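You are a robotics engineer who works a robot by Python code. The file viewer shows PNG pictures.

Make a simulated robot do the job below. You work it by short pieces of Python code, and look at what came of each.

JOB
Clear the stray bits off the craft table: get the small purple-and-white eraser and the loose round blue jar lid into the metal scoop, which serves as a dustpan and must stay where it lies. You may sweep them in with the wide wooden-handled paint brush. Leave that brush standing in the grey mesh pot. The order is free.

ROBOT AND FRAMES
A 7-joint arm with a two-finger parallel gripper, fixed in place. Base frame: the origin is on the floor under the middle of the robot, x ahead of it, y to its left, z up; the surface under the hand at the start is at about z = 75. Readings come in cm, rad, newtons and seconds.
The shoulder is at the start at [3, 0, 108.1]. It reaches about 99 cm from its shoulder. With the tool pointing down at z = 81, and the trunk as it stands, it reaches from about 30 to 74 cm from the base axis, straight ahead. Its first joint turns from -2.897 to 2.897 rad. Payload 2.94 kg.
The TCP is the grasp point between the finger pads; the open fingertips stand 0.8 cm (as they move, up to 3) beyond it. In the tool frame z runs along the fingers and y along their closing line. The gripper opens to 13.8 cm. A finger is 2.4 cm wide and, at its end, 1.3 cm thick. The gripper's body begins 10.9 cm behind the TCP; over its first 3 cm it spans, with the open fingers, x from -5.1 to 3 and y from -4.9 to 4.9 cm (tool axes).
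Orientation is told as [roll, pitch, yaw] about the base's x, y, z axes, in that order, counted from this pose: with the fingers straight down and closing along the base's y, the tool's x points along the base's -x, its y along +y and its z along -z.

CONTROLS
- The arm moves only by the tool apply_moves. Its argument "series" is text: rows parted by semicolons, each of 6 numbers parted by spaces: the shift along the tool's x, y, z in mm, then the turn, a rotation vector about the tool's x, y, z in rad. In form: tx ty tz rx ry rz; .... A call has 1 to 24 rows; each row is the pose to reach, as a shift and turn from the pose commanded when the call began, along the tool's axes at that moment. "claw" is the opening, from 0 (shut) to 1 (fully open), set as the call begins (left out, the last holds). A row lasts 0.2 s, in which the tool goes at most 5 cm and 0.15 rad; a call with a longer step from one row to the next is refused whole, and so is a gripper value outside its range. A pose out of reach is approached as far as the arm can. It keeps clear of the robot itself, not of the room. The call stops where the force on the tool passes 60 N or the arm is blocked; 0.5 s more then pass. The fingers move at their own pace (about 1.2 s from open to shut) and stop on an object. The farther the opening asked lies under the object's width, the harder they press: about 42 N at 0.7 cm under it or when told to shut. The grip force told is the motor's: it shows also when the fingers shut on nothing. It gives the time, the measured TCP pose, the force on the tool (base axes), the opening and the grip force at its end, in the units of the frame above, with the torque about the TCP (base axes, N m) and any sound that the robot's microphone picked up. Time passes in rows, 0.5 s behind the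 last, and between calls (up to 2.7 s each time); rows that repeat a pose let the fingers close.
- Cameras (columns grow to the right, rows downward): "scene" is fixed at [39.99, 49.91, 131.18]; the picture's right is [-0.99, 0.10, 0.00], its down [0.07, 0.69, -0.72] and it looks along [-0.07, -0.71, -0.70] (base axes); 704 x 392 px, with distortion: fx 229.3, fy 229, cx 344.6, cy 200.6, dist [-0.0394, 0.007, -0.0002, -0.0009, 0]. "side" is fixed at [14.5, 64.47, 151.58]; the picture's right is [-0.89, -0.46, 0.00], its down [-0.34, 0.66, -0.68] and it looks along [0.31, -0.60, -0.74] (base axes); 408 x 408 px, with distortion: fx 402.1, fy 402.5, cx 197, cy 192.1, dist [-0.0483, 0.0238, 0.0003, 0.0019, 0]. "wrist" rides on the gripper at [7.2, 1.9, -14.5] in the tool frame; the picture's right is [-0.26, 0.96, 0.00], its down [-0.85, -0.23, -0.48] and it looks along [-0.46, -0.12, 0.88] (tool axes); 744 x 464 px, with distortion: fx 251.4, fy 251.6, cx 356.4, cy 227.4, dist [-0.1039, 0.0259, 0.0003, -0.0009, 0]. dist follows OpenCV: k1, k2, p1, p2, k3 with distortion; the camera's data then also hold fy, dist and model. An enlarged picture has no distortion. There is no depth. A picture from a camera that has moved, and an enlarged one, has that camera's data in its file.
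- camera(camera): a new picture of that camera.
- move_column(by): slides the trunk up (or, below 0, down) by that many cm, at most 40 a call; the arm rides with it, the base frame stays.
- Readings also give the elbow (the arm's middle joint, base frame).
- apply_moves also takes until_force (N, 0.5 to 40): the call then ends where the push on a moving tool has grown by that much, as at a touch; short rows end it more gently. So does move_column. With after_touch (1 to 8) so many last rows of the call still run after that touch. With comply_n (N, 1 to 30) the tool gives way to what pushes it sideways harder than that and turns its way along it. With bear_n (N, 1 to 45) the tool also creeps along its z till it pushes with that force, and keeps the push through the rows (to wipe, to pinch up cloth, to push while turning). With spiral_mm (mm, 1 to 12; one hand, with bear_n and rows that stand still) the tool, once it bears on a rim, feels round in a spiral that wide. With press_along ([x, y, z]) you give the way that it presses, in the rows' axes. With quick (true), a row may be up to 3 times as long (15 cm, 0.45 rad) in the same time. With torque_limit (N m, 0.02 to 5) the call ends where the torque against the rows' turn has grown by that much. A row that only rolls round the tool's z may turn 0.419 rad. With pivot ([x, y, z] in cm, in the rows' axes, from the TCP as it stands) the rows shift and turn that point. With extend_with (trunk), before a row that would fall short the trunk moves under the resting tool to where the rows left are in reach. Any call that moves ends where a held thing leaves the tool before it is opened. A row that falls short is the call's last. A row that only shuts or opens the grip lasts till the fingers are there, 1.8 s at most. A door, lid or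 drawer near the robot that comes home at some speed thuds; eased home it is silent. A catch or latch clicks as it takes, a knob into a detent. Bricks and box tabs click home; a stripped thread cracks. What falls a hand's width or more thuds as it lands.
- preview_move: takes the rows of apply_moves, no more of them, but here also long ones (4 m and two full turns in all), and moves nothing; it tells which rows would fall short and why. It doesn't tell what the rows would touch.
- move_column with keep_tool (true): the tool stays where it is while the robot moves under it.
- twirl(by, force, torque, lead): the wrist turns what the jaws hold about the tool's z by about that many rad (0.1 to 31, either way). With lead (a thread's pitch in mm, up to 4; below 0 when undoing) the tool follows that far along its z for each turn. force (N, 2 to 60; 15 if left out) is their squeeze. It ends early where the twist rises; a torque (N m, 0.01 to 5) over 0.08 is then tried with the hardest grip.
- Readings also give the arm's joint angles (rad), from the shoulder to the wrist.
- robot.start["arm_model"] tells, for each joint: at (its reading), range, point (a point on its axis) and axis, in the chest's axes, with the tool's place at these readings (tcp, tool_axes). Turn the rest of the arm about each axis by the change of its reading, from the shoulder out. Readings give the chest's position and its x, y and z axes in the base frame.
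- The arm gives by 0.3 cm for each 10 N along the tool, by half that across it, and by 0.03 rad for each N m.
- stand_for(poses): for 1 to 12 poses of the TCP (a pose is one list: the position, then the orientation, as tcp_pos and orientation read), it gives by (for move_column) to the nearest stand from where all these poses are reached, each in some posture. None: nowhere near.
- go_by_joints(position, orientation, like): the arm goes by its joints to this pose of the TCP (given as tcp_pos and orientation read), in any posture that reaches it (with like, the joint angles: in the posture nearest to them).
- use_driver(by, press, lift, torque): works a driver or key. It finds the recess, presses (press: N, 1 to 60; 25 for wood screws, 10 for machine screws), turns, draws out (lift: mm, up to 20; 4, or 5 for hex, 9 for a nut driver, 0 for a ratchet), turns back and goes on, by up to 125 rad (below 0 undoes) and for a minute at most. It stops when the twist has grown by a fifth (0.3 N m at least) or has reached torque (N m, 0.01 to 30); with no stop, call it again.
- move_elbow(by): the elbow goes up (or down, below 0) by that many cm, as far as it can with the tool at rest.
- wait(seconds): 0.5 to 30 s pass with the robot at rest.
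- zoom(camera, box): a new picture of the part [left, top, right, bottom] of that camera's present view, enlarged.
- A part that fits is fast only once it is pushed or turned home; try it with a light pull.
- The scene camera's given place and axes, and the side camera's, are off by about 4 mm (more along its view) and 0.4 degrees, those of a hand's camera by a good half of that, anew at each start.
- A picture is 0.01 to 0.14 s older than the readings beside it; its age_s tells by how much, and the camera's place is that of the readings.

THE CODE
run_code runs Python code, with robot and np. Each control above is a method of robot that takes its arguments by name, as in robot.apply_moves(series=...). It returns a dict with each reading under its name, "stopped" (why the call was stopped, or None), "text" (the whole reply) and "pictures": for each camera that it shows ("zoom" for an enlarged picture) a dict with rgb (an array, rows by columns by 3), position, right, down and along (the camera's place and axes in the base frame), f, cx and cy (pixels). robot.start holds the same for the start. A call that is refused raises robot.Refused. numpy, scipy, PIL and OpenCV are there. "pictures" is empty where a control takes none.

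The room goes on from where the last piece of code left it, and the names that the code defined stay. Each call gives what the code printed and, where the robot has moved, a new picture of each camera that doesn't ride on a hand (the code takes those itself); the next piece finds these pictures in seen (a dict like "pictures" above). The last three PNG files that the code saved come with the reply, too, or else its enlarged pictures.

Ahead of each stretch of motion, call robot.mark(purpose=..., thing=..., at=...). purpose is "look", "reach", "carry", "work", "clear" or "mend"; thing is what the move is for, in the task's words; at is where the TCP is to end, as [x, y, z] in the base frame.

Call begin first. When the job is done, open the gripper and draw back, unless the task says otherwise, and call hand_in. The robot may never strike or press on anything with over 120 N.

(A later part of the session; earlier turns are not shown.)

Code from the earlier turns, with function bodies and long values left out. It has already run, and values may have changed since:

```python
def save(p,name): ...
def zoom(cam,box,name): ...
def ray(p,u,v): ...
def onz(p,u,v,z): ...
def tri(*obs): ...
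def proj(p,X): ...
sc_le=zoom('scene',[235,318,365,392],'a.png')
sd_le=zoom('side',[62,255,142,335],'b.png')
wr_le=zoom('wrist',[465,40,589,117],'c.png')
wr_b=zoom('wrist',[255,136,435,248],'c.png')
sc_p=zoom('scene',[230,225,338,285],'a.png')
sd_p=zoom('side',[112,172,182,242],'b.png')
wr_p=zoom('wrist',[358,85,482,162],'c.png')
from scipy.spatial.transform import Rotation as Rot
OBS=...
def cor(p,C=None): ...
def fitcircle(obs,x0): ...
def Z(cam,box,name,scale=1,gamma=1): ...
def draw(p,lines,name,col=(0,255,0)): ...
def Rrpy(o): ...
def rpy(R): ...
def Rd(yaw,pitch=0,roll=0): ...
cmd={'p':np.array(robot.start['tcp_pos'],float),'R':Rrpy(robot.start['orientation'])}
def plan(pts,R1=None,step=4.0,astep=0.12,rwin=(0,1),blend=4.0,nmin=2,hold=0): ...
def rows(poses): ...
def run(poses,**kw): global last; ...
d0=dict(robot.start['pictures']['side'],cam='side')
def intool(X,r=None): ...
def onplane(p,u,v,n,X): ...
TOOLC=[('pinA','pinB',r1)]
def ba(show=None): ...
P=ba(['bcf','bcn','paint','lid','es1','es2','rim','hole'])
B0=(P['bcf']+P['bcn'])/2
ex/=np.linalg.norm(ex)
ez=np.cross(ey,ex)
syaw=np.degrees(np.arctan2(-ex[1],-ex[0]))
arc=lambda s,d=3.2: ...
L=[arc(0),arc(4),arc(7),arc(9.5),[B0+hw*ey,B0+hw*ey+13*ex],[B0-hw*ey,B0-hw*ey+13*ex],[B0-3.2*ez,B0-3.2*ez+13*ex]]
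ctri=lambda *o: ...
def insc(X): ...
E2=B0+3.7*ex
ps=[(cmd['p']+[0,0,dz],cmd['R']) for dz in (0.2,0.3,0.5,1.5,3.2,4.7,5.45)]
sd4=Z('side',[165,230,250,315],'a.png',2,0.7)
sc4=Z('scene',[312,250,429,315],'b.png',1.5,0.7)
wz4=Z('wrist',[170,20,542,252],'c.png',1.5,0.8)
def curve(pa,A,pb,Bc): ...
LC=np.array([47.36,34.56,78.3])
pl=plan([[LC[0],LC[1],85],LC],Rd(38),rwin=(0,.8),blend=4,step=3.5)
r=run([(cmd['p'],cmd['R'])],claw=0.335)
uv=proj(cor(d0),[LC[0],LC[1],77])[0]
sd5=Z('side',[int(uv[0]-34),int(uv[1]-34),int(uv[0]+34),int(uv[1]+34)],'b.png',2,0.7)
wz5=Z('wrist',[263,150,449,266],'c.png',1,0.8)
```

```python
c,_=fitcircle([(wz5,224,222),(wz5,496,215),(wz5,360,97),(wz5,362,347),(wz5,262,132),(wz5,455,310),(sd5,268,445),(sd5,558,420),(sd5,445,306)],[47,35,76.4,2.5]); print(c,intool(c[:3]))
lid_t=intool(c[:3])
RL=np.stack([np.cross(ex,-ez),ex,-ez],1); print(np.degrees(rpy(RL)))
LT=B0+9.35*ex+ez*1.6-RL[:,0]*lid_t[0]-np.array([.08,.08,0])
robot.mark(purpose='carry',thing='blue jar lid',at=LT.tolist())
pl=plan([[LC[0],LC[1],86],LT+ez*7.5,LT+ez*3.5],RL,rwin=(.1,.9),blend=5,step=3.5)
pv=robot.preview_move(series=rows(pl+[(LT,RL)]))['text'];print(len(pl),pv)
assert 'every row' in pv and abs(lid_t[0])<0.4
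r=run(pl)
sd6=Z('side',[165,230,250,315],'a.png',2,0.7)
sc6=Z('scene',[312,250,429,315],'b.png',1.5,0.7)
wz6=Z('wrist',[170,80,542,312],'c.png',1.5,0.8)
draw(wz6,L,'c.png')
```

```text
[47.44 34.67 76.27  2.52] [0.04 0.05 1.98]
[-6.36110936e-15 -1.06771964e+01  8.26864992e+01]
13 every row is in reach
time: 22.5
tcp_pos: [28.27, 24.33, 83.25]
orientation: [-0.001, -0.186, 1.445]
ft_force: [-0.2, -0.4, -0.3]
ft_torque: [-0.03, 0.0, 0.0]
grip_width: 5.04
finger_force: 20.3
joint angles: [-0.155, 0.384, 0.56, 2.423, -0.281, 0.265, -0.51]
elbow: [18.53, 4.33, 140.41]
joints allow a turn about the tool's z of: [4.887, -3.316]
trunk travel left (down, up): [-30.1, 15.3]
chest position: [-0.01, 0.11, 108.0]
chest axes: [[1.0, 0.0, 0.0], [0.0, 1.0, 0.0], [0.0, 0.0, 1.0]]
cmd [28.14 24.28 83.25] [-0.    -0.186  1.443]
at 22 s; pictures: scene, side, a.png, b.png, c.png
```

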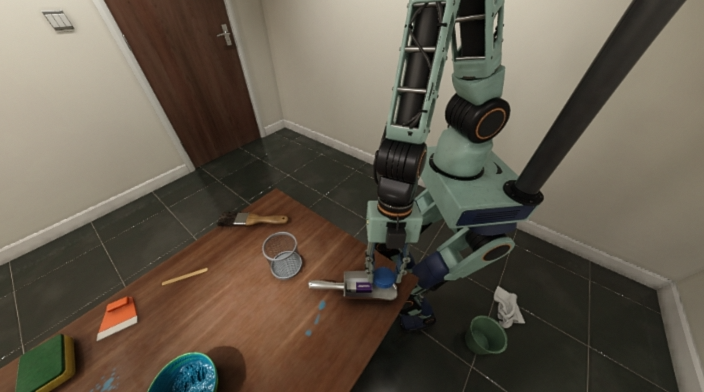

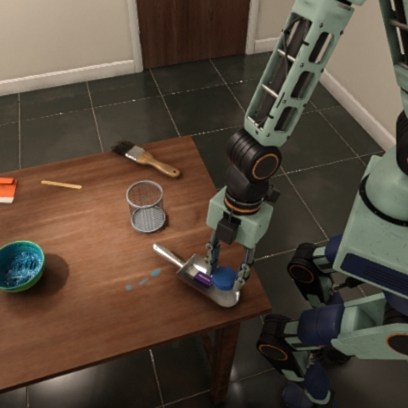

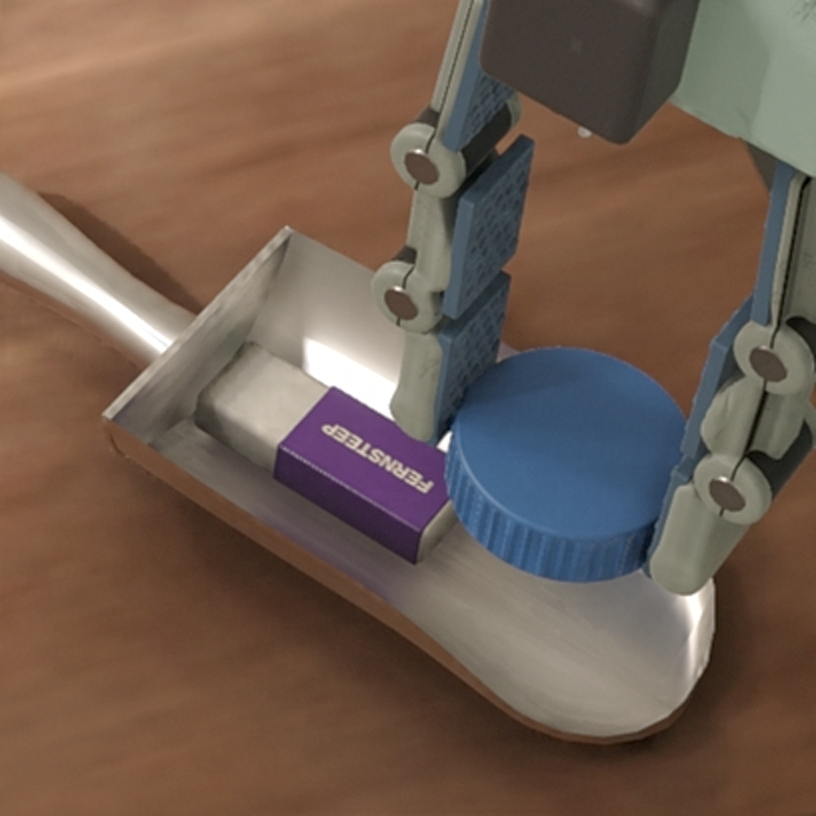

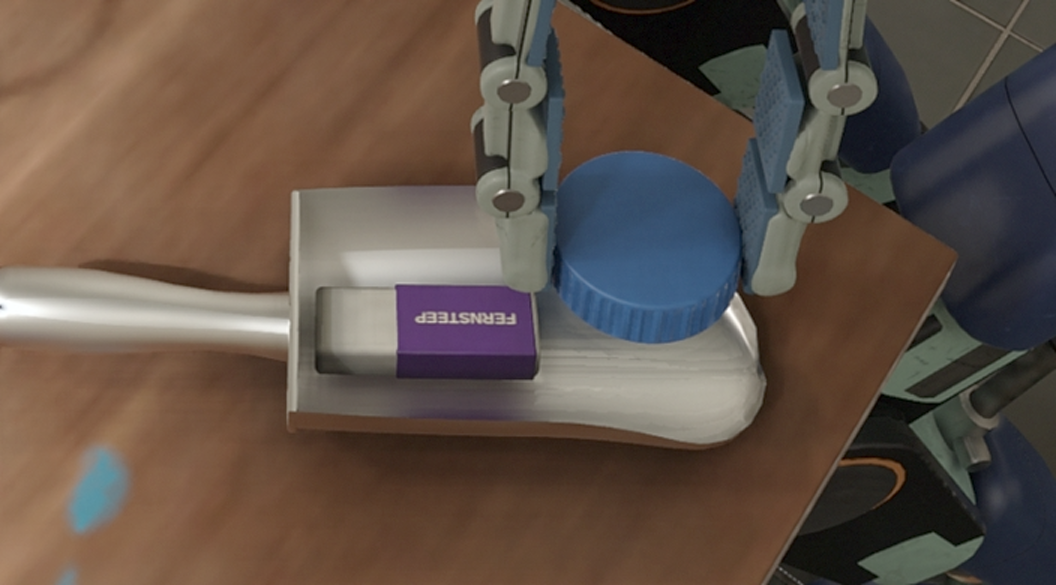

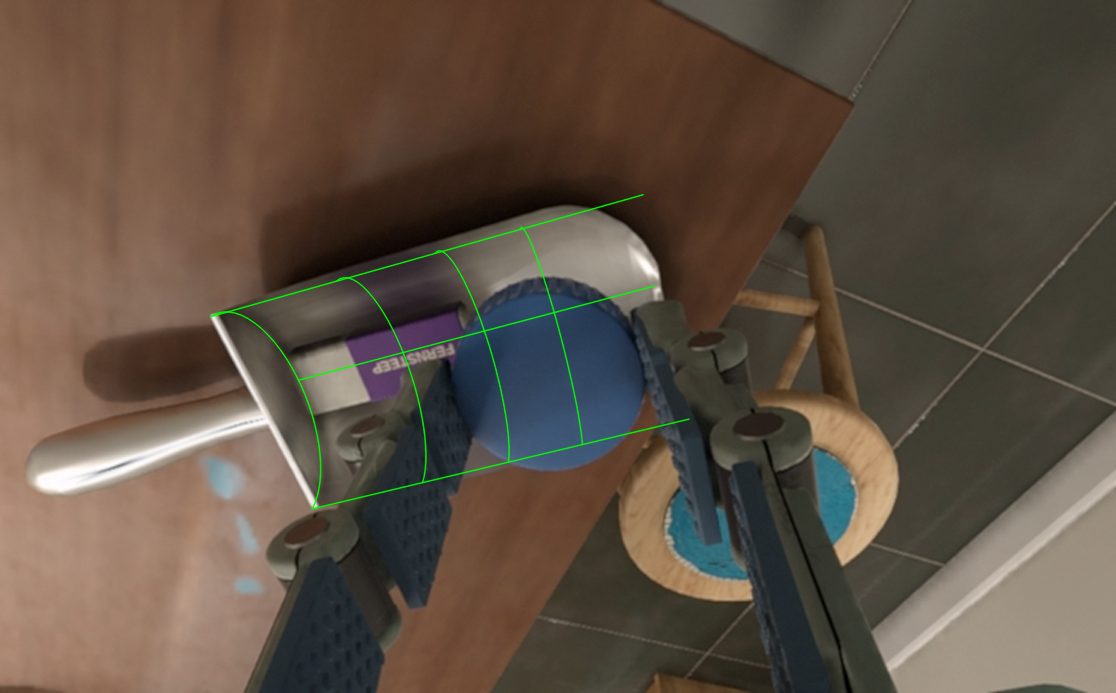

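```python
a,e1=ctri((wz6,366,426),(sd6,401,301),(sc6,508,200)); b,e2=ctri((wz6,707,340),(sd6,727,492),(sc6,815,205))
print(insc(a),insc(b),insc((a+b)/2),e1,e2,intool((a+b)/2))
sm=insc((a+b)/2)[0]
LT2=LT+ex*np.clip(9.42-sm,-0.2,0.3)-ez*0.1
ps=[(cmd['p']+(LT2-cmd['p'])*f,RL) for f in (0.3,0.6,0.8,0.88,0.94,1.0)]
r=run(ps,until_force=1.5)
sd7=Z('side',[165,230,250,315],'a.png',2,0.7)
sc7=Z('scene',[312,250,429,315],'b.png',1.5,0.7)
wz7=Z('wrist',[170,80,542,312],'c.png',1.5,0.8)
```

```text
[ 5.01 -0.98 82.01] [13.28 -0.93 81.98] [ 9.15 -0.95 82.  ] [0.4, 0.37, 0.65] [0.36, 0.65, 0.41] [ 0.25 -0.14  1.23]
!! short of aim [27.953081   24.97892156 79.7135096 ]
time: 24.8
tcp_pos: [28.08, 24.99, 79.92]
orientation: [-0.001, -0.185, 1.443]
ft_force: [0.0, -0.5, 0.5]
ft_torque: [0.0, 0.0, 0.01]
grip_width: 5.04
finger_force: 20.6
joint angles: [-0.305, 0.473, 0.414, 2.416, -0.351, 0.166, -0.435]
elbow: [21.01, 7.03, 138.73]
joints allow a turn about the tool's z of: [4.887, -3.491]
trunk travel left (down, up): [-30.1, 15.3]
chest position: [-0.01, 0.11, 107.99]
chest axes: [[1.0, 0.0, 0.0], [0.0, 1.0, 0.0], [0.0, 0.0, 1.0]]
stopped in row 6: the force on the tool changed by as much as was asked; the commanded pose now lies on the row's line, as far along as the tool got
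cmd [28.08 24.99 79.92] [-1.000e-03 -1.850e-01  1.443e+00]
at 25 s; pictures: scene, side, a.png, b.png, c.png
```

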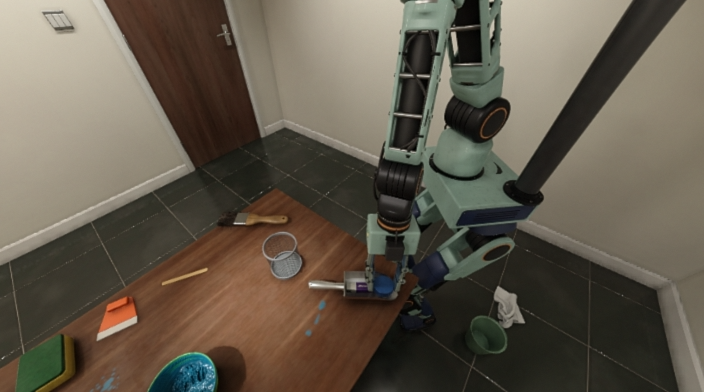

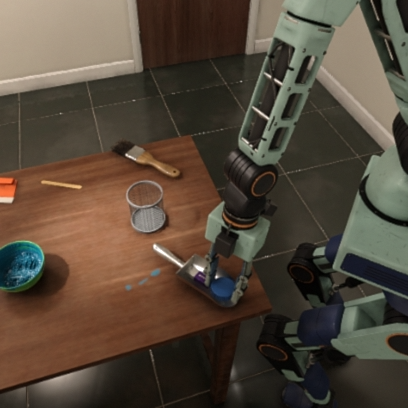

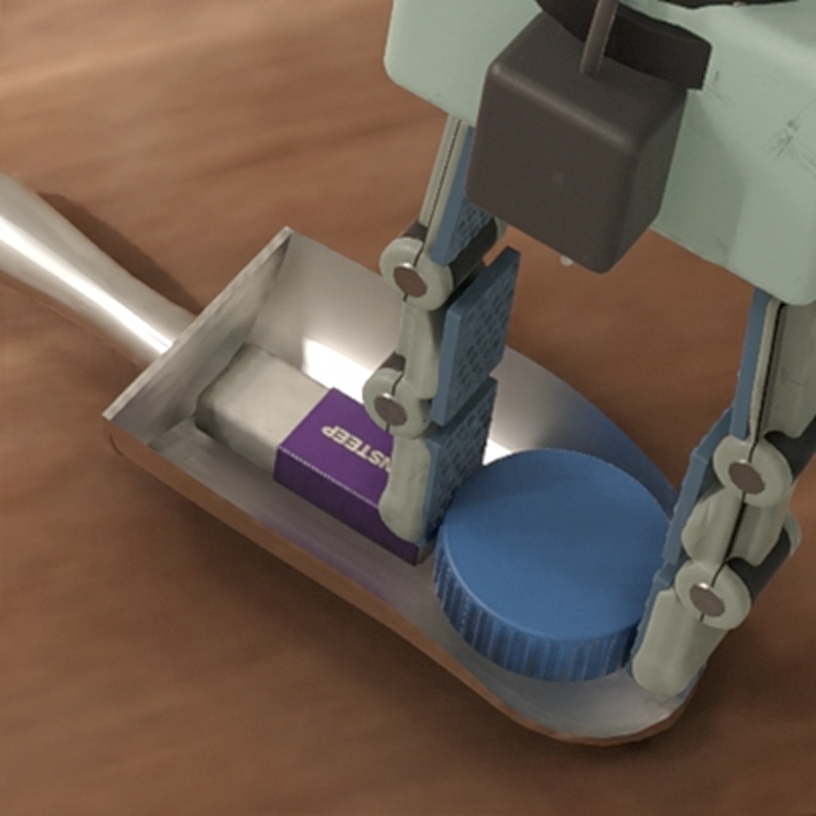

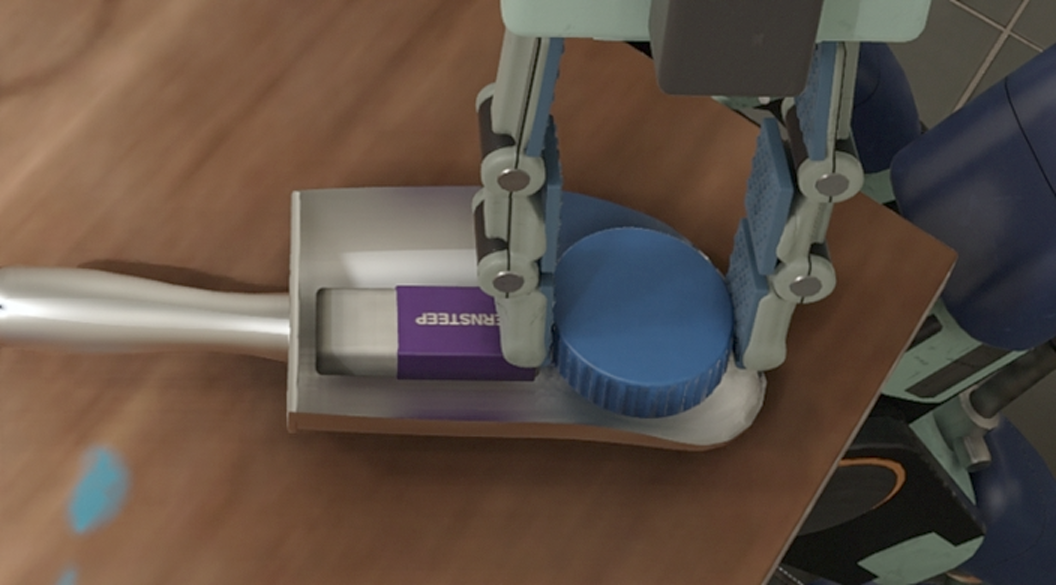

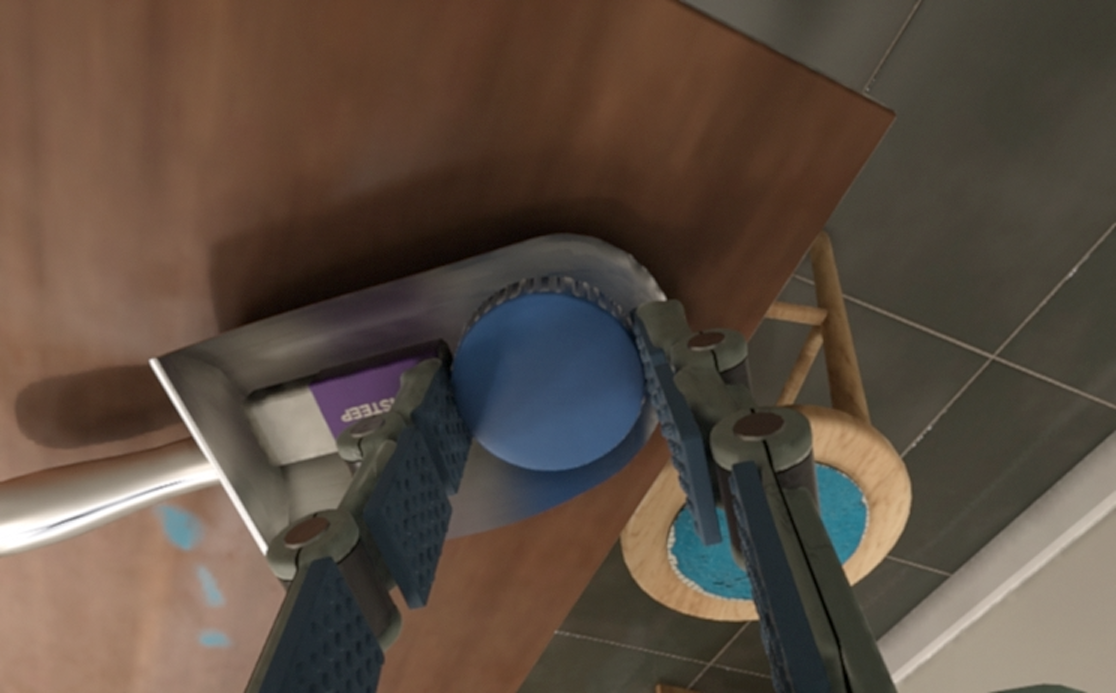

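```python
cmd['p']=LT2+ez*0.2; cmd['R']=RL
robot.mark(purpose='clear',thing='blue jar lid',at=(cmd['p']+ez*7).tolist())
ps=[(cmd['p']+ez*dz,RL) for dz in (0.15,0.25,0.5,1.8,4,6,7)]
r=run(ps,claw=0.43)
sd7=Z('side',[165,230,250,315],'a.png',2,0.7)
sc7=Z('scene',[312,250,429,315],'b.png',1.5,0.7)
wz7=Z('wrist',[170,60,542,292],'c.png',1.5,0.8)
```

```text
time: 26.6
tcp_pos: [27.87, 23.68, 86.89]
orientation: [-0.003, -0.185, 1.443]
ft_force: [-0.3, 0.0, -0.7]
ft_torque: [0.03, 0.04, -0.01]
grip_width: 5.96
finger_force: 0.1
joint angles: [0.024, 0.271, 0.735, 2.431, -0.15, 0.375, -0.627]
elbow: [15.26, 1.74, 142.4]
joints allow a turn about the tool's z of: [4.887, -3.316]
trunk travel left (down, up): [-30.1, 15.3]
chest position: [-0.01, 0.12, 108.0]
chest axes: [[1.0, 0.0, 0.0], [0.0, 1.0, -0.0001], [0.0, 0.0001, 1.0]]
cmd [27.78 23.66 86.79] [-0.    -0.186  1.443]
at 27 s; pictures: scene, side, a.png, b.png, c.png
```

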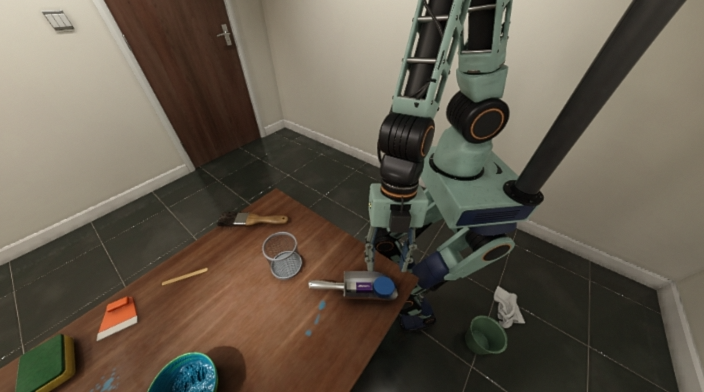

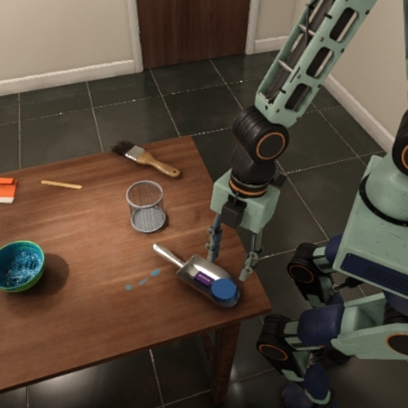

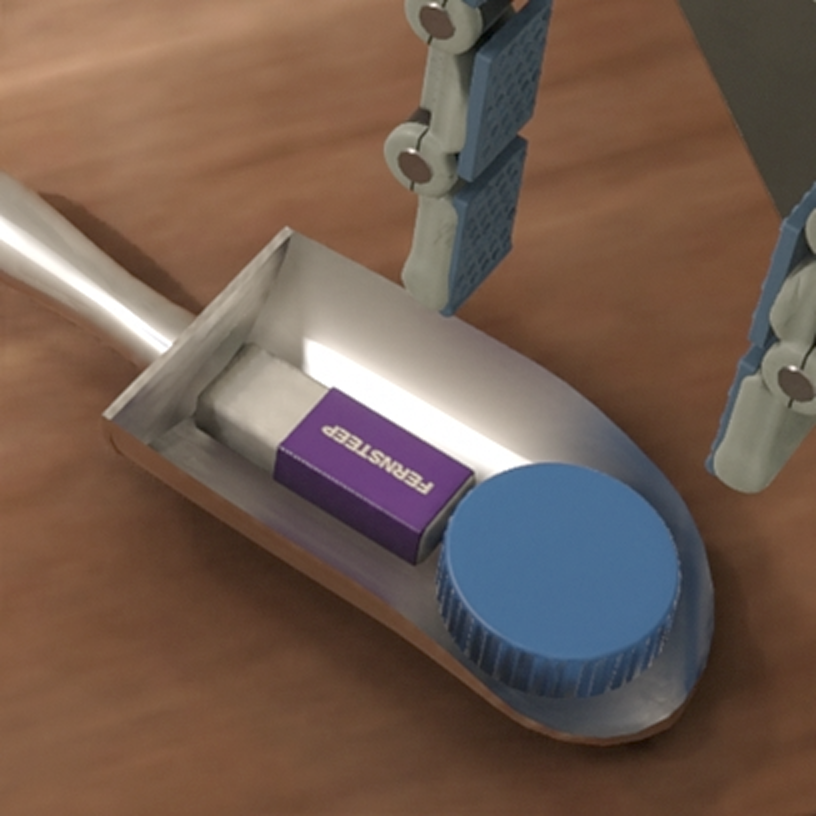

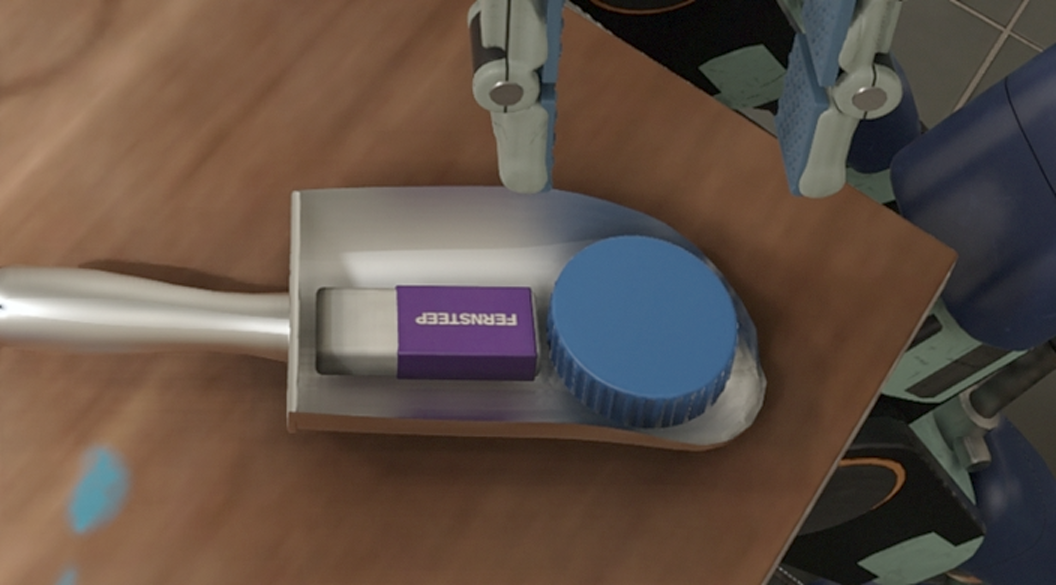

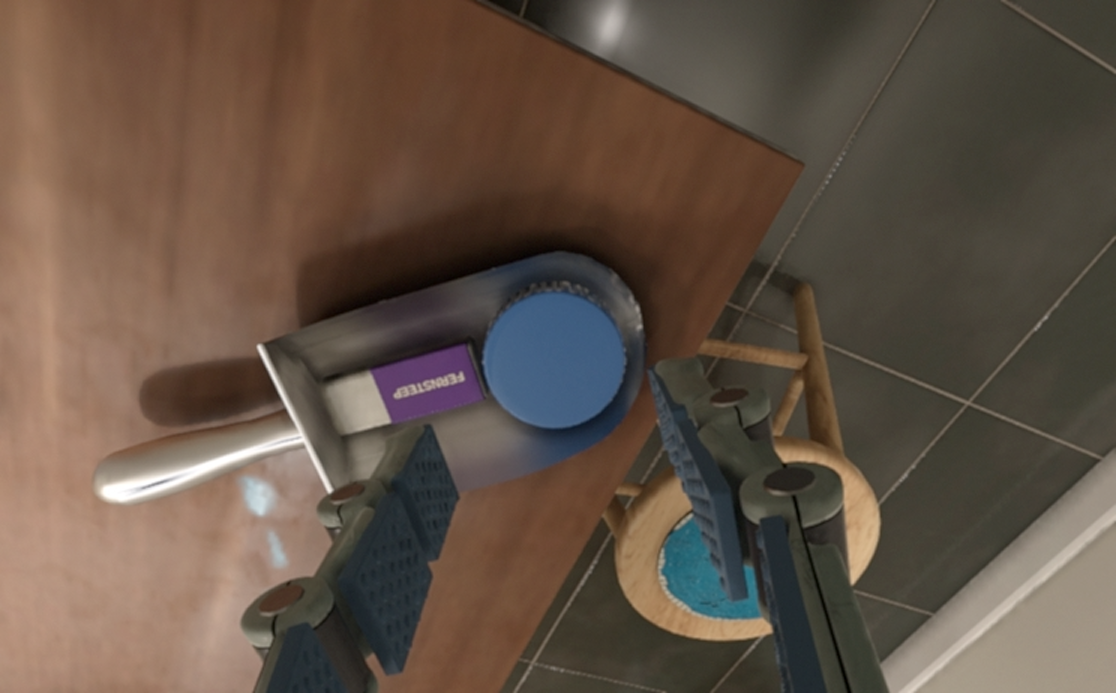

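```python
FH=(P['fh-']+P['fh+'])/2; FB=(P['fb-']+P['fb+'])/2
bd=FB-P['hole']; bd[2]=0; bd/=np.linalg.norm(bd); byaw=np.degrees(np.arctan2(bd[1],bd[0]))
neck=(onz(cor(wr_b),337,205,75.7)+onz(cor(wr_b),377,200,75.7))/2
btip=(onz(cor(wr_b),352,434,75.7)+onz(cor(wr_b),438,422,75.7))/2
print(P['hole'],FH,FB,byaw,neck,btip,np.linalg.norm(btip-neck))
POT,_=fitcircle([(wr_p,238,270),(wr_p,522,230),(wr_p,395,97),(wr_p,362,399),(sd_p,171/2,265/2),(sd_p,594/2,240/2),(sd_p,395/2,100/2),(sd_p,365/2,413/2),(sc_p,217,150),(sc_p,436,112),(sc_p,345,45),(sc_p,308,225)],[53,15,84,4]);print(POT)
RG=Rd(byaw,pitch=-20); print(RG.round(2))
G=neck-bd*0.5; G[2]=78.15
PG=G-RG[:,2]*5.5
pl=plan([[44,4,94],G-RG[:,2]*11,PG],RG,rwin=(0,.9),blend=10,step=4.5)
print(len(pl),robot.preview_move(series=rows(pl))['text'])
def placeR(az,lean):
    h=np.array([np.cos(np.radians(az)),np.sin(np.radians(az)),0]); l=np.radians(lean)
    a=-(np.array([0,0,1.])*np.cos(l)+h*np.sin(l))   # handle -> bristles
    dn=h*np.cos(l)-np.array([0,0,1.])*np.sin(l)     # former underside
    M1=np.stack([a,np.cross(dn,a),dn],1); M0=np.stack([bd,np.cross([0,0,-1.],bd),[0,0,-1.]],1)
    return M1@M0.T@RG
tip_t=RG.T@(btip-G); print(tip_t)
for az in (90,110,130):
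    RP=placeR(az,8); T1=np.array([POT[0],POT[1],87.5])-RP@tip_t; T2=T1-[0,0,12.3]
    print(az,T1.round(1),RP[:,2].round(2),np.degrees(Rot.from_matrix(RG.T@RP).magnitude()).round(),(T1-27.2*RP[:,2]).round(),robot.preview_move(series=rows(pl[::3]+[(G,RG),(G+[0,0,12],RG),(T1,RP),(T2,RP)]))['text'])
```

```text
[54.34370504 -0.53651359 76.32547626] [65.79424856 -1.90055345 76.35965134] [69.4807939  -2.34494481 76.42937   ] -6.81284785612527 [61.15216102 -1.30933293 75.7       ] [75.18780533 -3.22740854 75.7       ] 14.166097742200858
[52.42 15.79 84.62  4.07]
[[-0.93  0.12  0.34]
 [ 0.11  0.99 -0.04]
 [-0.34  0.   -0.94]]
22 every row is in reach
[-12.94177138  -0.23953083   7.3176551 ]
90 [ 52.7  15.4 102.4] [ 0.    0.88 -0.47] 111.0 [ 53.  -9. 115.] every row is in reach
110 [ 52.8  15.5 102.4] [-0.3   0.83 -0.47] 100.0 [ 61.  -7. 115.] every row is in reach
130 [ 52.9  15.6 102.4] [-0.57  0.68 -0.47] 91.0 [ 68.  -3. 115.] every row is in reach
at 27 s; pictures: scene, side
```

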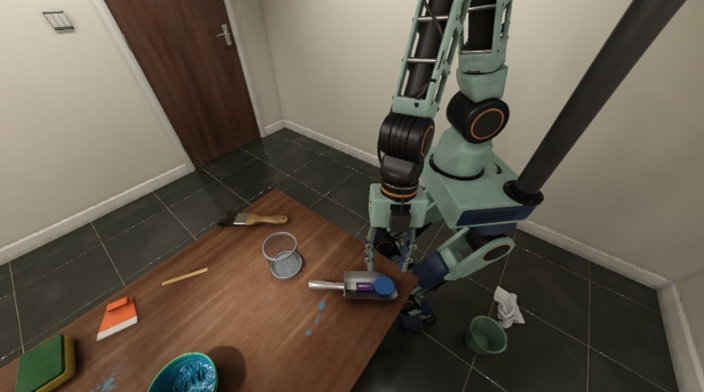

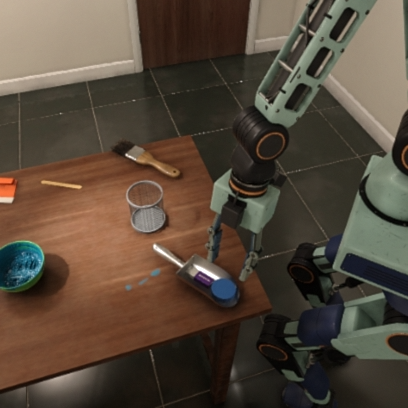

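```python
robot.mark(purpose='reach',thing='wide wooden-handled paint brush',at=G.tolist())
pl=plan([[44,4,94],G-RG[:,2]*11,PG],RG,rwin=(0,.95),blend=10,step=4.5,astep=0.14)
r=run(pl,claw=0.34)
uv=proj(cor(d0),neck+[0,0,2])[0]
sd8=Z('side',[int(uv[0]-45),int(uv[1]-45),int(uv[0]+35),int(uv[1]+35)],'a.png',2,0.7)
sc8=Z('scene',[200,180,308,240],'b.png',1.5,0.7)
wz8=Z('wrist',[170,60,542,292],'c.png',1.5,0.8)
```

```text
time: 30.7
tcp_pos: [58.91, -0.83, 83.39]
orientation: [0.001, -0.352, -0.119]
ft_force: [-0.4, 0.7, 0.0]
ft_torque: [0.03, -0.04, 0.0]
grip_width: 4.65
finger_force: 0.1
joint angles: [0.03, 0.616, 0.042, 1.906, -0.232, 0.276, 0.33]
elbow: [26.49, -0.64, 135.41]
joints allow a turn about the tool's z of: [3.84, -4.189]
trunk travel left (down, up): [-30.1, 15.3]
chest position: [-0.01, 0.11, 108.0]
chest axes: [[1.0, 0.0, 0.0], [0.0, 1.0, 0.0], [0.0, 0.0, 1.0]]
cmd [58.79 -1.03 83.32] [ 0.    -0.349 -0.119]
at 31 s; pictures: scene, side, a.png, b.png, c.png
```

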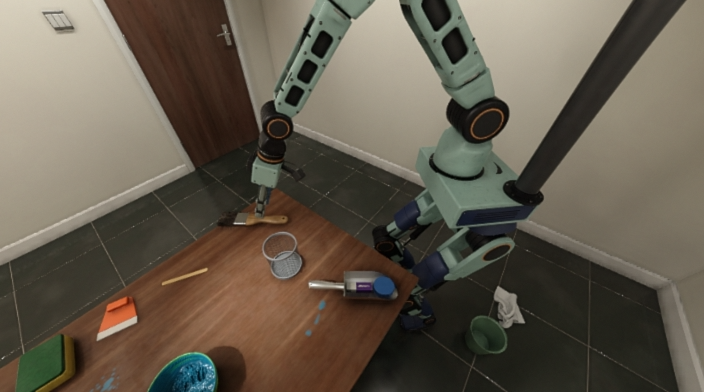

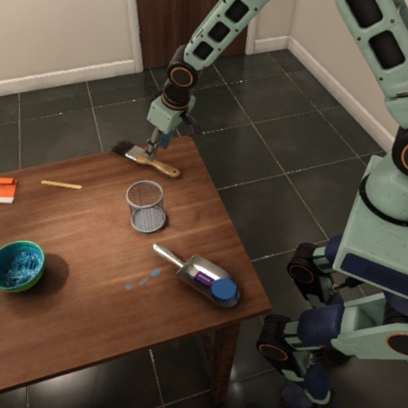

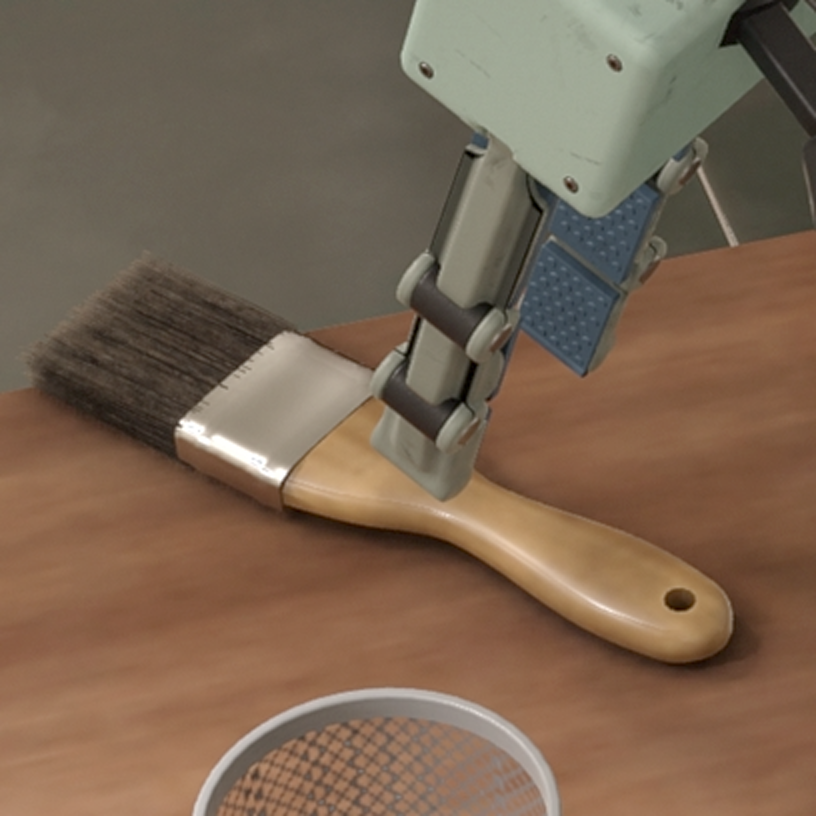

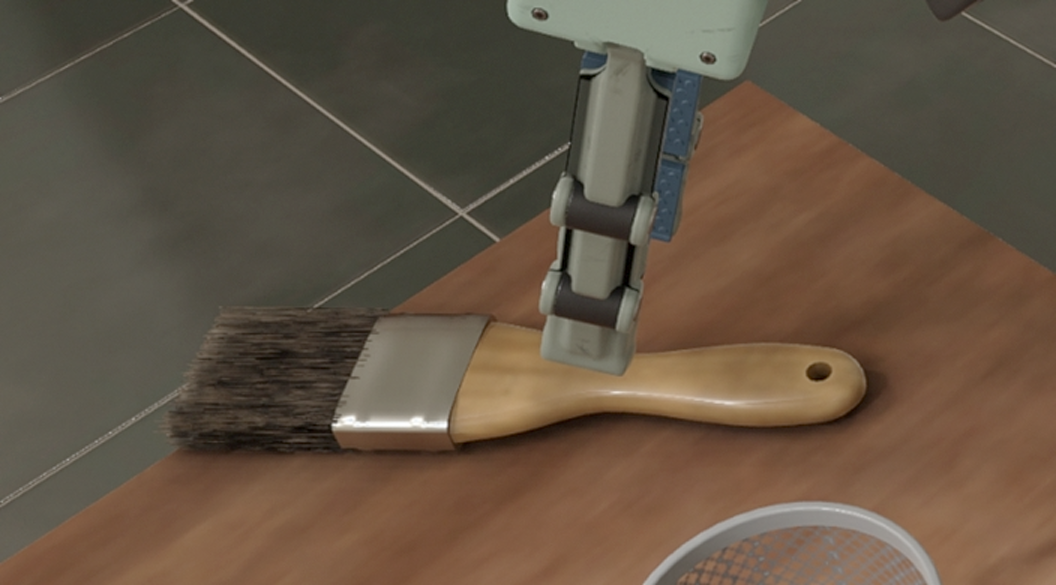

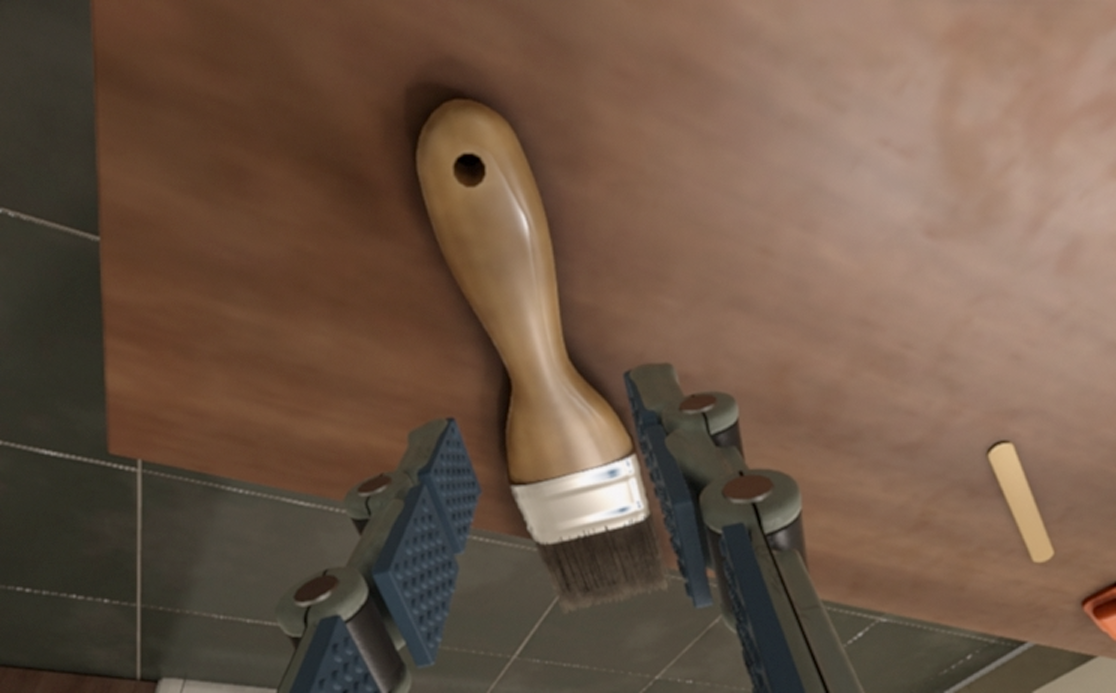

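```python
r8=last
OBS['hole']+=[(wz8,469,170)]
OBS['corner']=[(wz8,109,453),(sc8,749,81),(wr_b,66,233)]
OBS['pA8']=[(wz8,697,403),(sd8,468,432)]
OBS['pB8']=[(wz8,374,485),(sd8,651,268)]
OBS['tB8']=[(wz8,454,419),(sd8,585,377),(sc8,670,241)]
OBS['bcf']+=[(wz6,211,316)]
OBS['bcn']+=[(wz6,314,507)]
OBS['corner2']=[(wz6,854,102),(sc6,957,254),(wz7,804,164)]
TOOLC.append(('pA8','pB8',r8))
P=ba(['hole','corner','corner2','paint','rim','fh-','fh+','tB8','pA8','pB8'])
print(intool(P['tB8']),intool(P['pA8']),intool(P['pB8']))
for a,b in [((417,165),(531,160)),((462,292),(555,268)),((490,340),(560,320)),((505,370),(566,350)),((511,395),(580,375)),((506,440),(620,417))]:
    A_,B_=onz(cor(wz8),*a,75.75),onz(cor(wz8),*b,75.75); print(((A_+B_)/2).round(2),np.linalg.norm(A_-B_).round(2))
```

```text
scene [-0.0956 -0.0272  0.4813  0.0007  0.0035  0.01  ]
side [ 0.1036  0.2087  0.0459 -0.0005  0.0013 -0.0053]
wrist [ 0.335   0.048  -0.0918 -0.0006 -0.0032  0.002 ]
paint [43.25 27.36 74.86] [0.03, 0.02, 0.01]
hole [54.28 -0.63 76.27] [0.02, 0.02, 0.03, 0.03]
fh- [65.43 -4.33 76.39] [0.01, 0.04, 0.04]
fh+ [66.02  0.38 76.19] [0.02, 0.08, 0.06]
rim [52.29 15.86 84.47] [0.09, 0.04, 0.09]
corner [ 58.58 -17.41  74.97] [0.04, 0.08, 0.11]
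pA8 [57.95  2.93 83.48] [0.0, 0.0]
pB8 [56.75 -4.23 83.86] [0.01, 0.01]
tB8 [58.49 -3.21 80.33] [0.04, 0.07, 0.03]
corner2 [17.64 23.29 74.6 ] [0.01, 0.02, 0.01]
[ 1.18 -2.42  2.82] [ 1.28  3.62 -0.56] [ 1.47 -3.63 -1.05]
[54.36 -0.51 75.75] 2.99
[57.81 -1.09 75.75] 2.9
[59.63 -1.33 75.75] 2.35
[60.85 -1.47 75.75] 2.16
[61.95 -1.56 75.75] 2.5
[64.08 -1.73 75.75] 4.28
at 31 s; pictures: none, as the robot has not moved
```

```python
G=np.array([60.25,-1.53,78.25])
r=run(plan([G],step=2.0),until_force=4.0)
if not r['stopped']:
    r=run([(cmd['p'],cmd['R'])],claw=0.09)
rg=last
sd9=Z('side',[int(uv[0]-45),int(uv[1]-35),int(uv[0]+35),int(uv[1]+45)],'a.png',2,0.7)
sc9=Z('scene',[200,180,308,240],'b.png',1.5,0.7)
wz9=Z('wrist',[170,70,542,302],'c.png',1.5,0.8)
```

```text
time: 33.3
tcp_pos: [60.26, -1.55, 78.41]
orientation: [0.001, -0.352, -0.119]
ft_force: [0.0, 0.2, -0.2]
ft_torque: [-0.04, -0.01, 0.06]
grip_width: 4.65
finger_force: 0.1
joint angles: [0.023, 0.749, 0.017, 1.85, -0.239, 0.199, 0.332]
elbow: [30.04, -0.82, 132.14]
joints allow a turn about the tool's z of: [3.84, -4.189]
trunk travel left (down, up): [-30.1, 15.3]
chest position: [-0.02, 0.11, 108.0]
chest axes: [[1.0, 0.0, 0.0001], [0.0, 1.0, 0.0], [-0.0001, 0.0, 1.0]]
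cmd [60.25 -1.53 78.25] [ 0.    -0.349 -0.119]
time: 34.0
tcp_pos: [60.34, -1.52, 78.44]
orientation: [0.002, -0.353, -0.119]
ft_force: [0.1, -0.4, 2.7]
mean force: [0.12, 0.01, 1.06]
ft_torque: [0.03, -0.1, -0.01]
grip_width: 2.31
finger_force: 40.7
joint angles: [0.023, 0.747, 0.016, 1.854, -0.239, 0.195, 0.332]
elbow: [29.89, -0.86, 132.31]
joints allow a turn about the tool's z of: [3.84, -4.189]
trunk travel left (down, up): [-30.1, 15.3]
chest position: [-0.03, 0.11, 108.0]
chest axes: [[1.0, 0.0, 0.0002], [0.0, 1.0, 0.0], [-0.0002, 0.0, 1.0]]
cmd [60.25 -1.53 78.25] [ 0.    -0.349 -0.119]
at 34 s; pictures: scene, side, a.png, b.png, c.png
```

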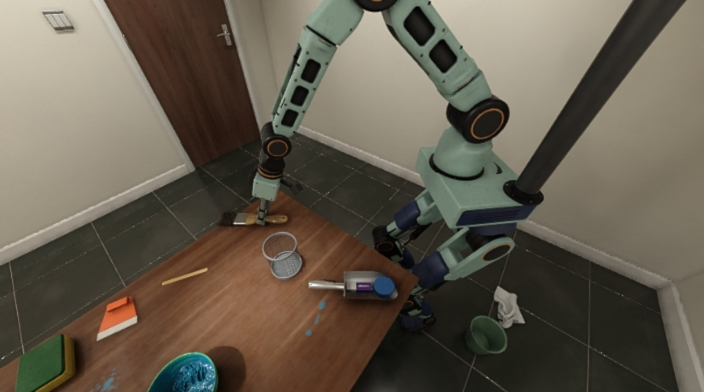

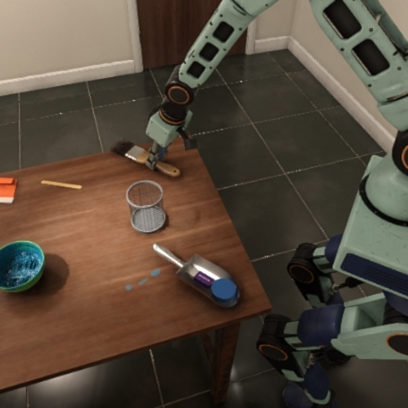

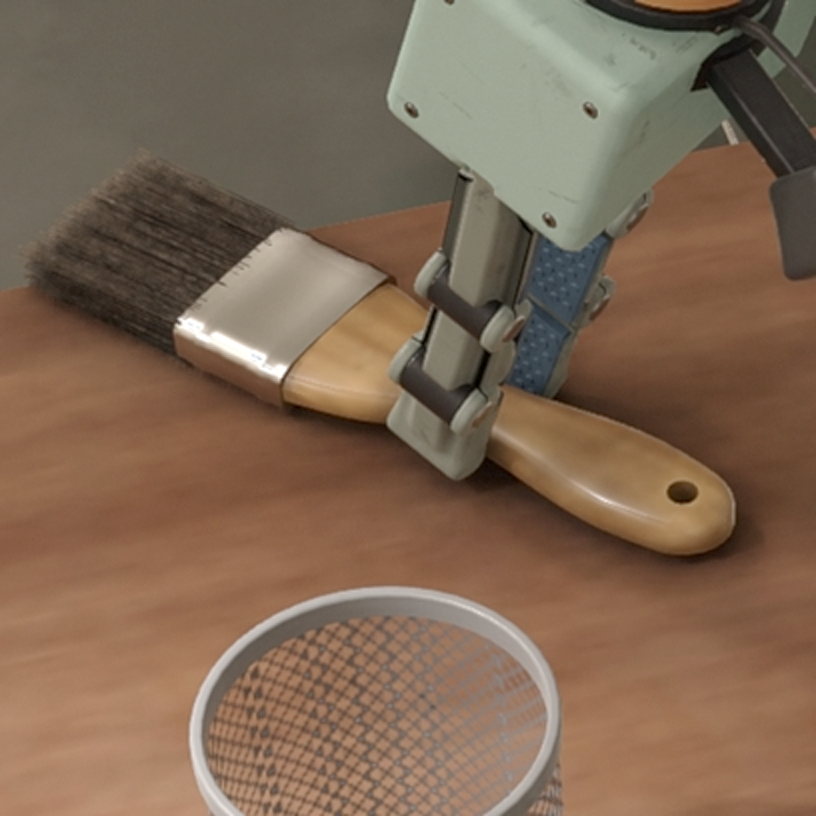

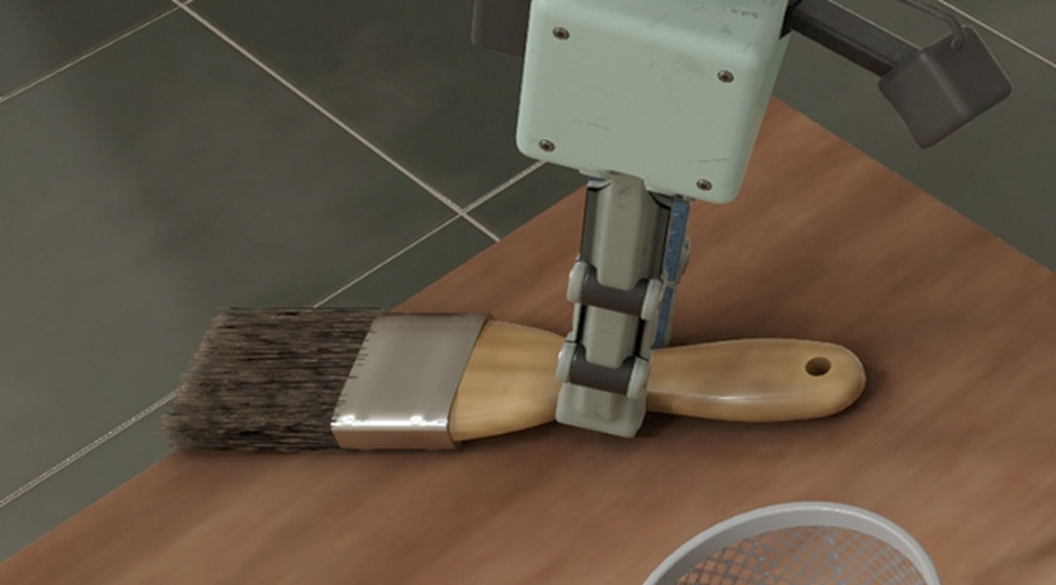

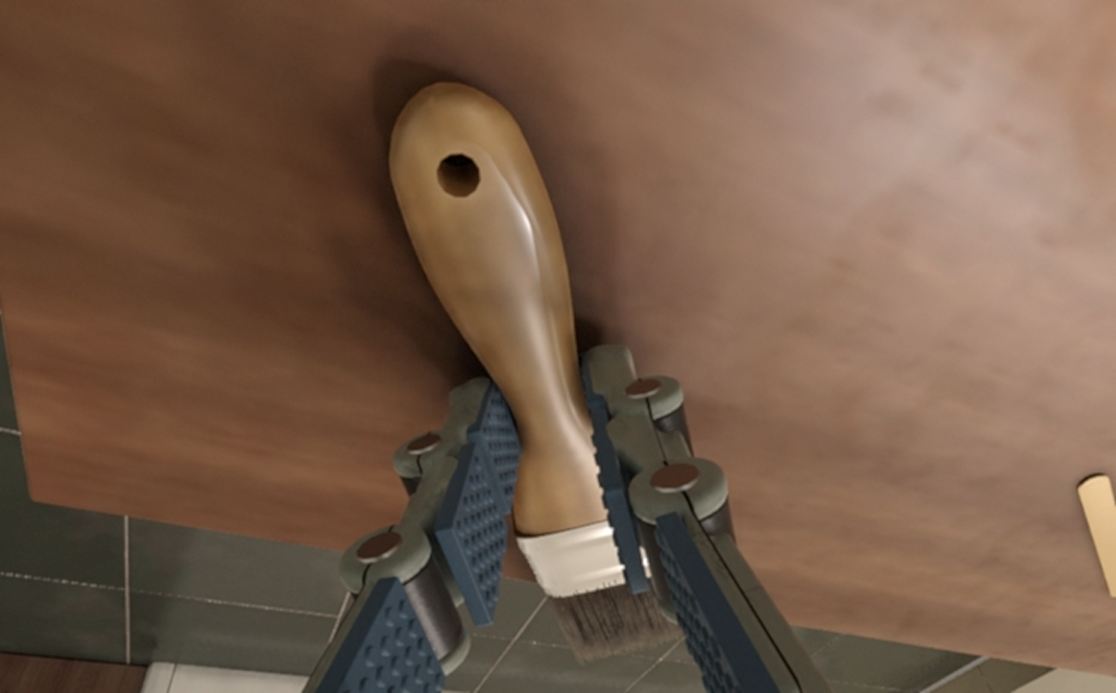

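```python
POT,_=fitcircle([(wr_p,238,270),(wr_p,522,230),(wr_p,395,97),(wr_p,362,399),(sd_p,171/2,265/2),(sd_p,594/2,240/2),(sd_p,395/2,100/2),(sd_p,365/2,413/2),(sc_p,217,150),(sc_p,436,112),(sc_p,345,45),(sc_p,308,225)],[53,15,84,4]);print(POT)
btip=(onz(cor(wr_b),352,434,75.65)+onz(cor(wr_b),438,422,75.65))/2
tip_t=intool(btip,rg); print(btip,tip_t)
AZ=110
RP=placeR(AZ,8); T1=np.array([POT[0],POT[1],87.0])-RP@tip_t; T2=T1-[0,0,11.8]
robot.mark(purpose='carry',thing='wide wooden-handled paint brush',at=T2.tolist())
r=run(plan([G+[-0.5,0.3,5]],step=2.0))
sc10=Z('scene',[200,170,308,230],'b.png',1.5,0.7)
wz10=Z('wrist',[170,70,542,302],'c.png',1.5,0.8)
pl=plan([[57,3,103],T1+[0,0,2.5],T1],RP,rwin=(0.05,.85),blend=12,step=3.5,astep=0.125)
print(len(pl),robot.preview_move(series=rows(pl))['text'] if len(pl)<=24 else '')
for p,R in pl: print(p.round(1),(p+R@tip_t).round(1))
```

```text
[52.37 15.74 84.55  4.08]
[75.0825419  -3.31151951 75.65      ] [-12.97  -0.04   7.75]
time: 35.3
tcp_pos: [59.88, -1.15, 83.43]
orientation: [0.002, -0.349, -0.118]
ft_force: [1.0, 0.0, -1.0]
ft_torque: [0.0, 0.05, 0.01]
grip_width: 2.31
finger_force: 39.6
joint angles: [0.038, 0.632, 0.047, 1.874, -0.223, 0.295, 0.316]
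elbow: [27.15, -0.9, 135.14]
joints allow a turn about the tool's z of: [3.84, -4.014]
trunk travel left (down, up): [-30.1, 15.3]
chest position: [-0.0, 0.11, 108.0]
chest axes: [[1.0, 0.0, -0.0001], [0.0, 1.0, 0.0001], [0.0001, -0.0001, 1.0]]
cmd [59.75 -1.23 83.25] [ 0.    -0.349 -0.119]
26 
[59.7 -1.2 83.4] [74.5 -3.  80.5]
[59.7 -1.1 83.8] [74.4 -2.9 80.9]
[59.6 -1.  84.4] [74.3 -2.8 81.5]
[59.5 -0.8 85.3] [74.2 -2.6 82.4]
[59.3 -0.6 86.4] [73.9 -2.6 83.2]
[59.1 -0.3 87.8] [73.4 -2.8 83.6]
[58.9  0.1 89.4] [72.6 -3.  83.8]
[58.7  0.4 91. ] [71.6 -3.1 84.1]
[58.4  0.8 92.7] [70.6 -3.  84.5]
[58.2  1.2 94.3] [69.3 -2.8 84.9]
[57.9  1.6 95.9] [68.  -2.4 85.4]
[57.6  2.2 97.5] [66.5 -1.7 85.9]
[57.3  2.9 99. ] [64.9 -0.7 86.4]
[ 56.9   3.7 100.4] [63.2  0.5 87. ]
[ 56.5   4.8 101.6] [61.4  2.1 87.6]
[ 56.    6.  102.7] [59.6  4.  88.1]
[ 55.4   7.4 103.4] [57.7  6.2 88.5]
[ 54.9   9.  103.8] [55.9  8.6 88.7]
[ 54.3  10.5 104. ] [54.3 11.  88.9]
[ 53.7  12.1 104.1] [53.4 12.8 89. ]
[ 53.2  13.4 104.1] [52.9 14.1 89. ]
[ 52.9  14.5 103.9] [52.6 15.2 88.8]
[ 52.7  15.  103.3] [52.4 15.7 88.2]
[ 52.7  15.  102.6] [52.4 15.7 87.5]
[ 52.7  15.  102.2] [52.4 15.7 87.1]
[ 52.7  15.  102.1] [52.4 15.7 87. ]
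at 35 s; pictures: scene, side, b.png, c.png
```

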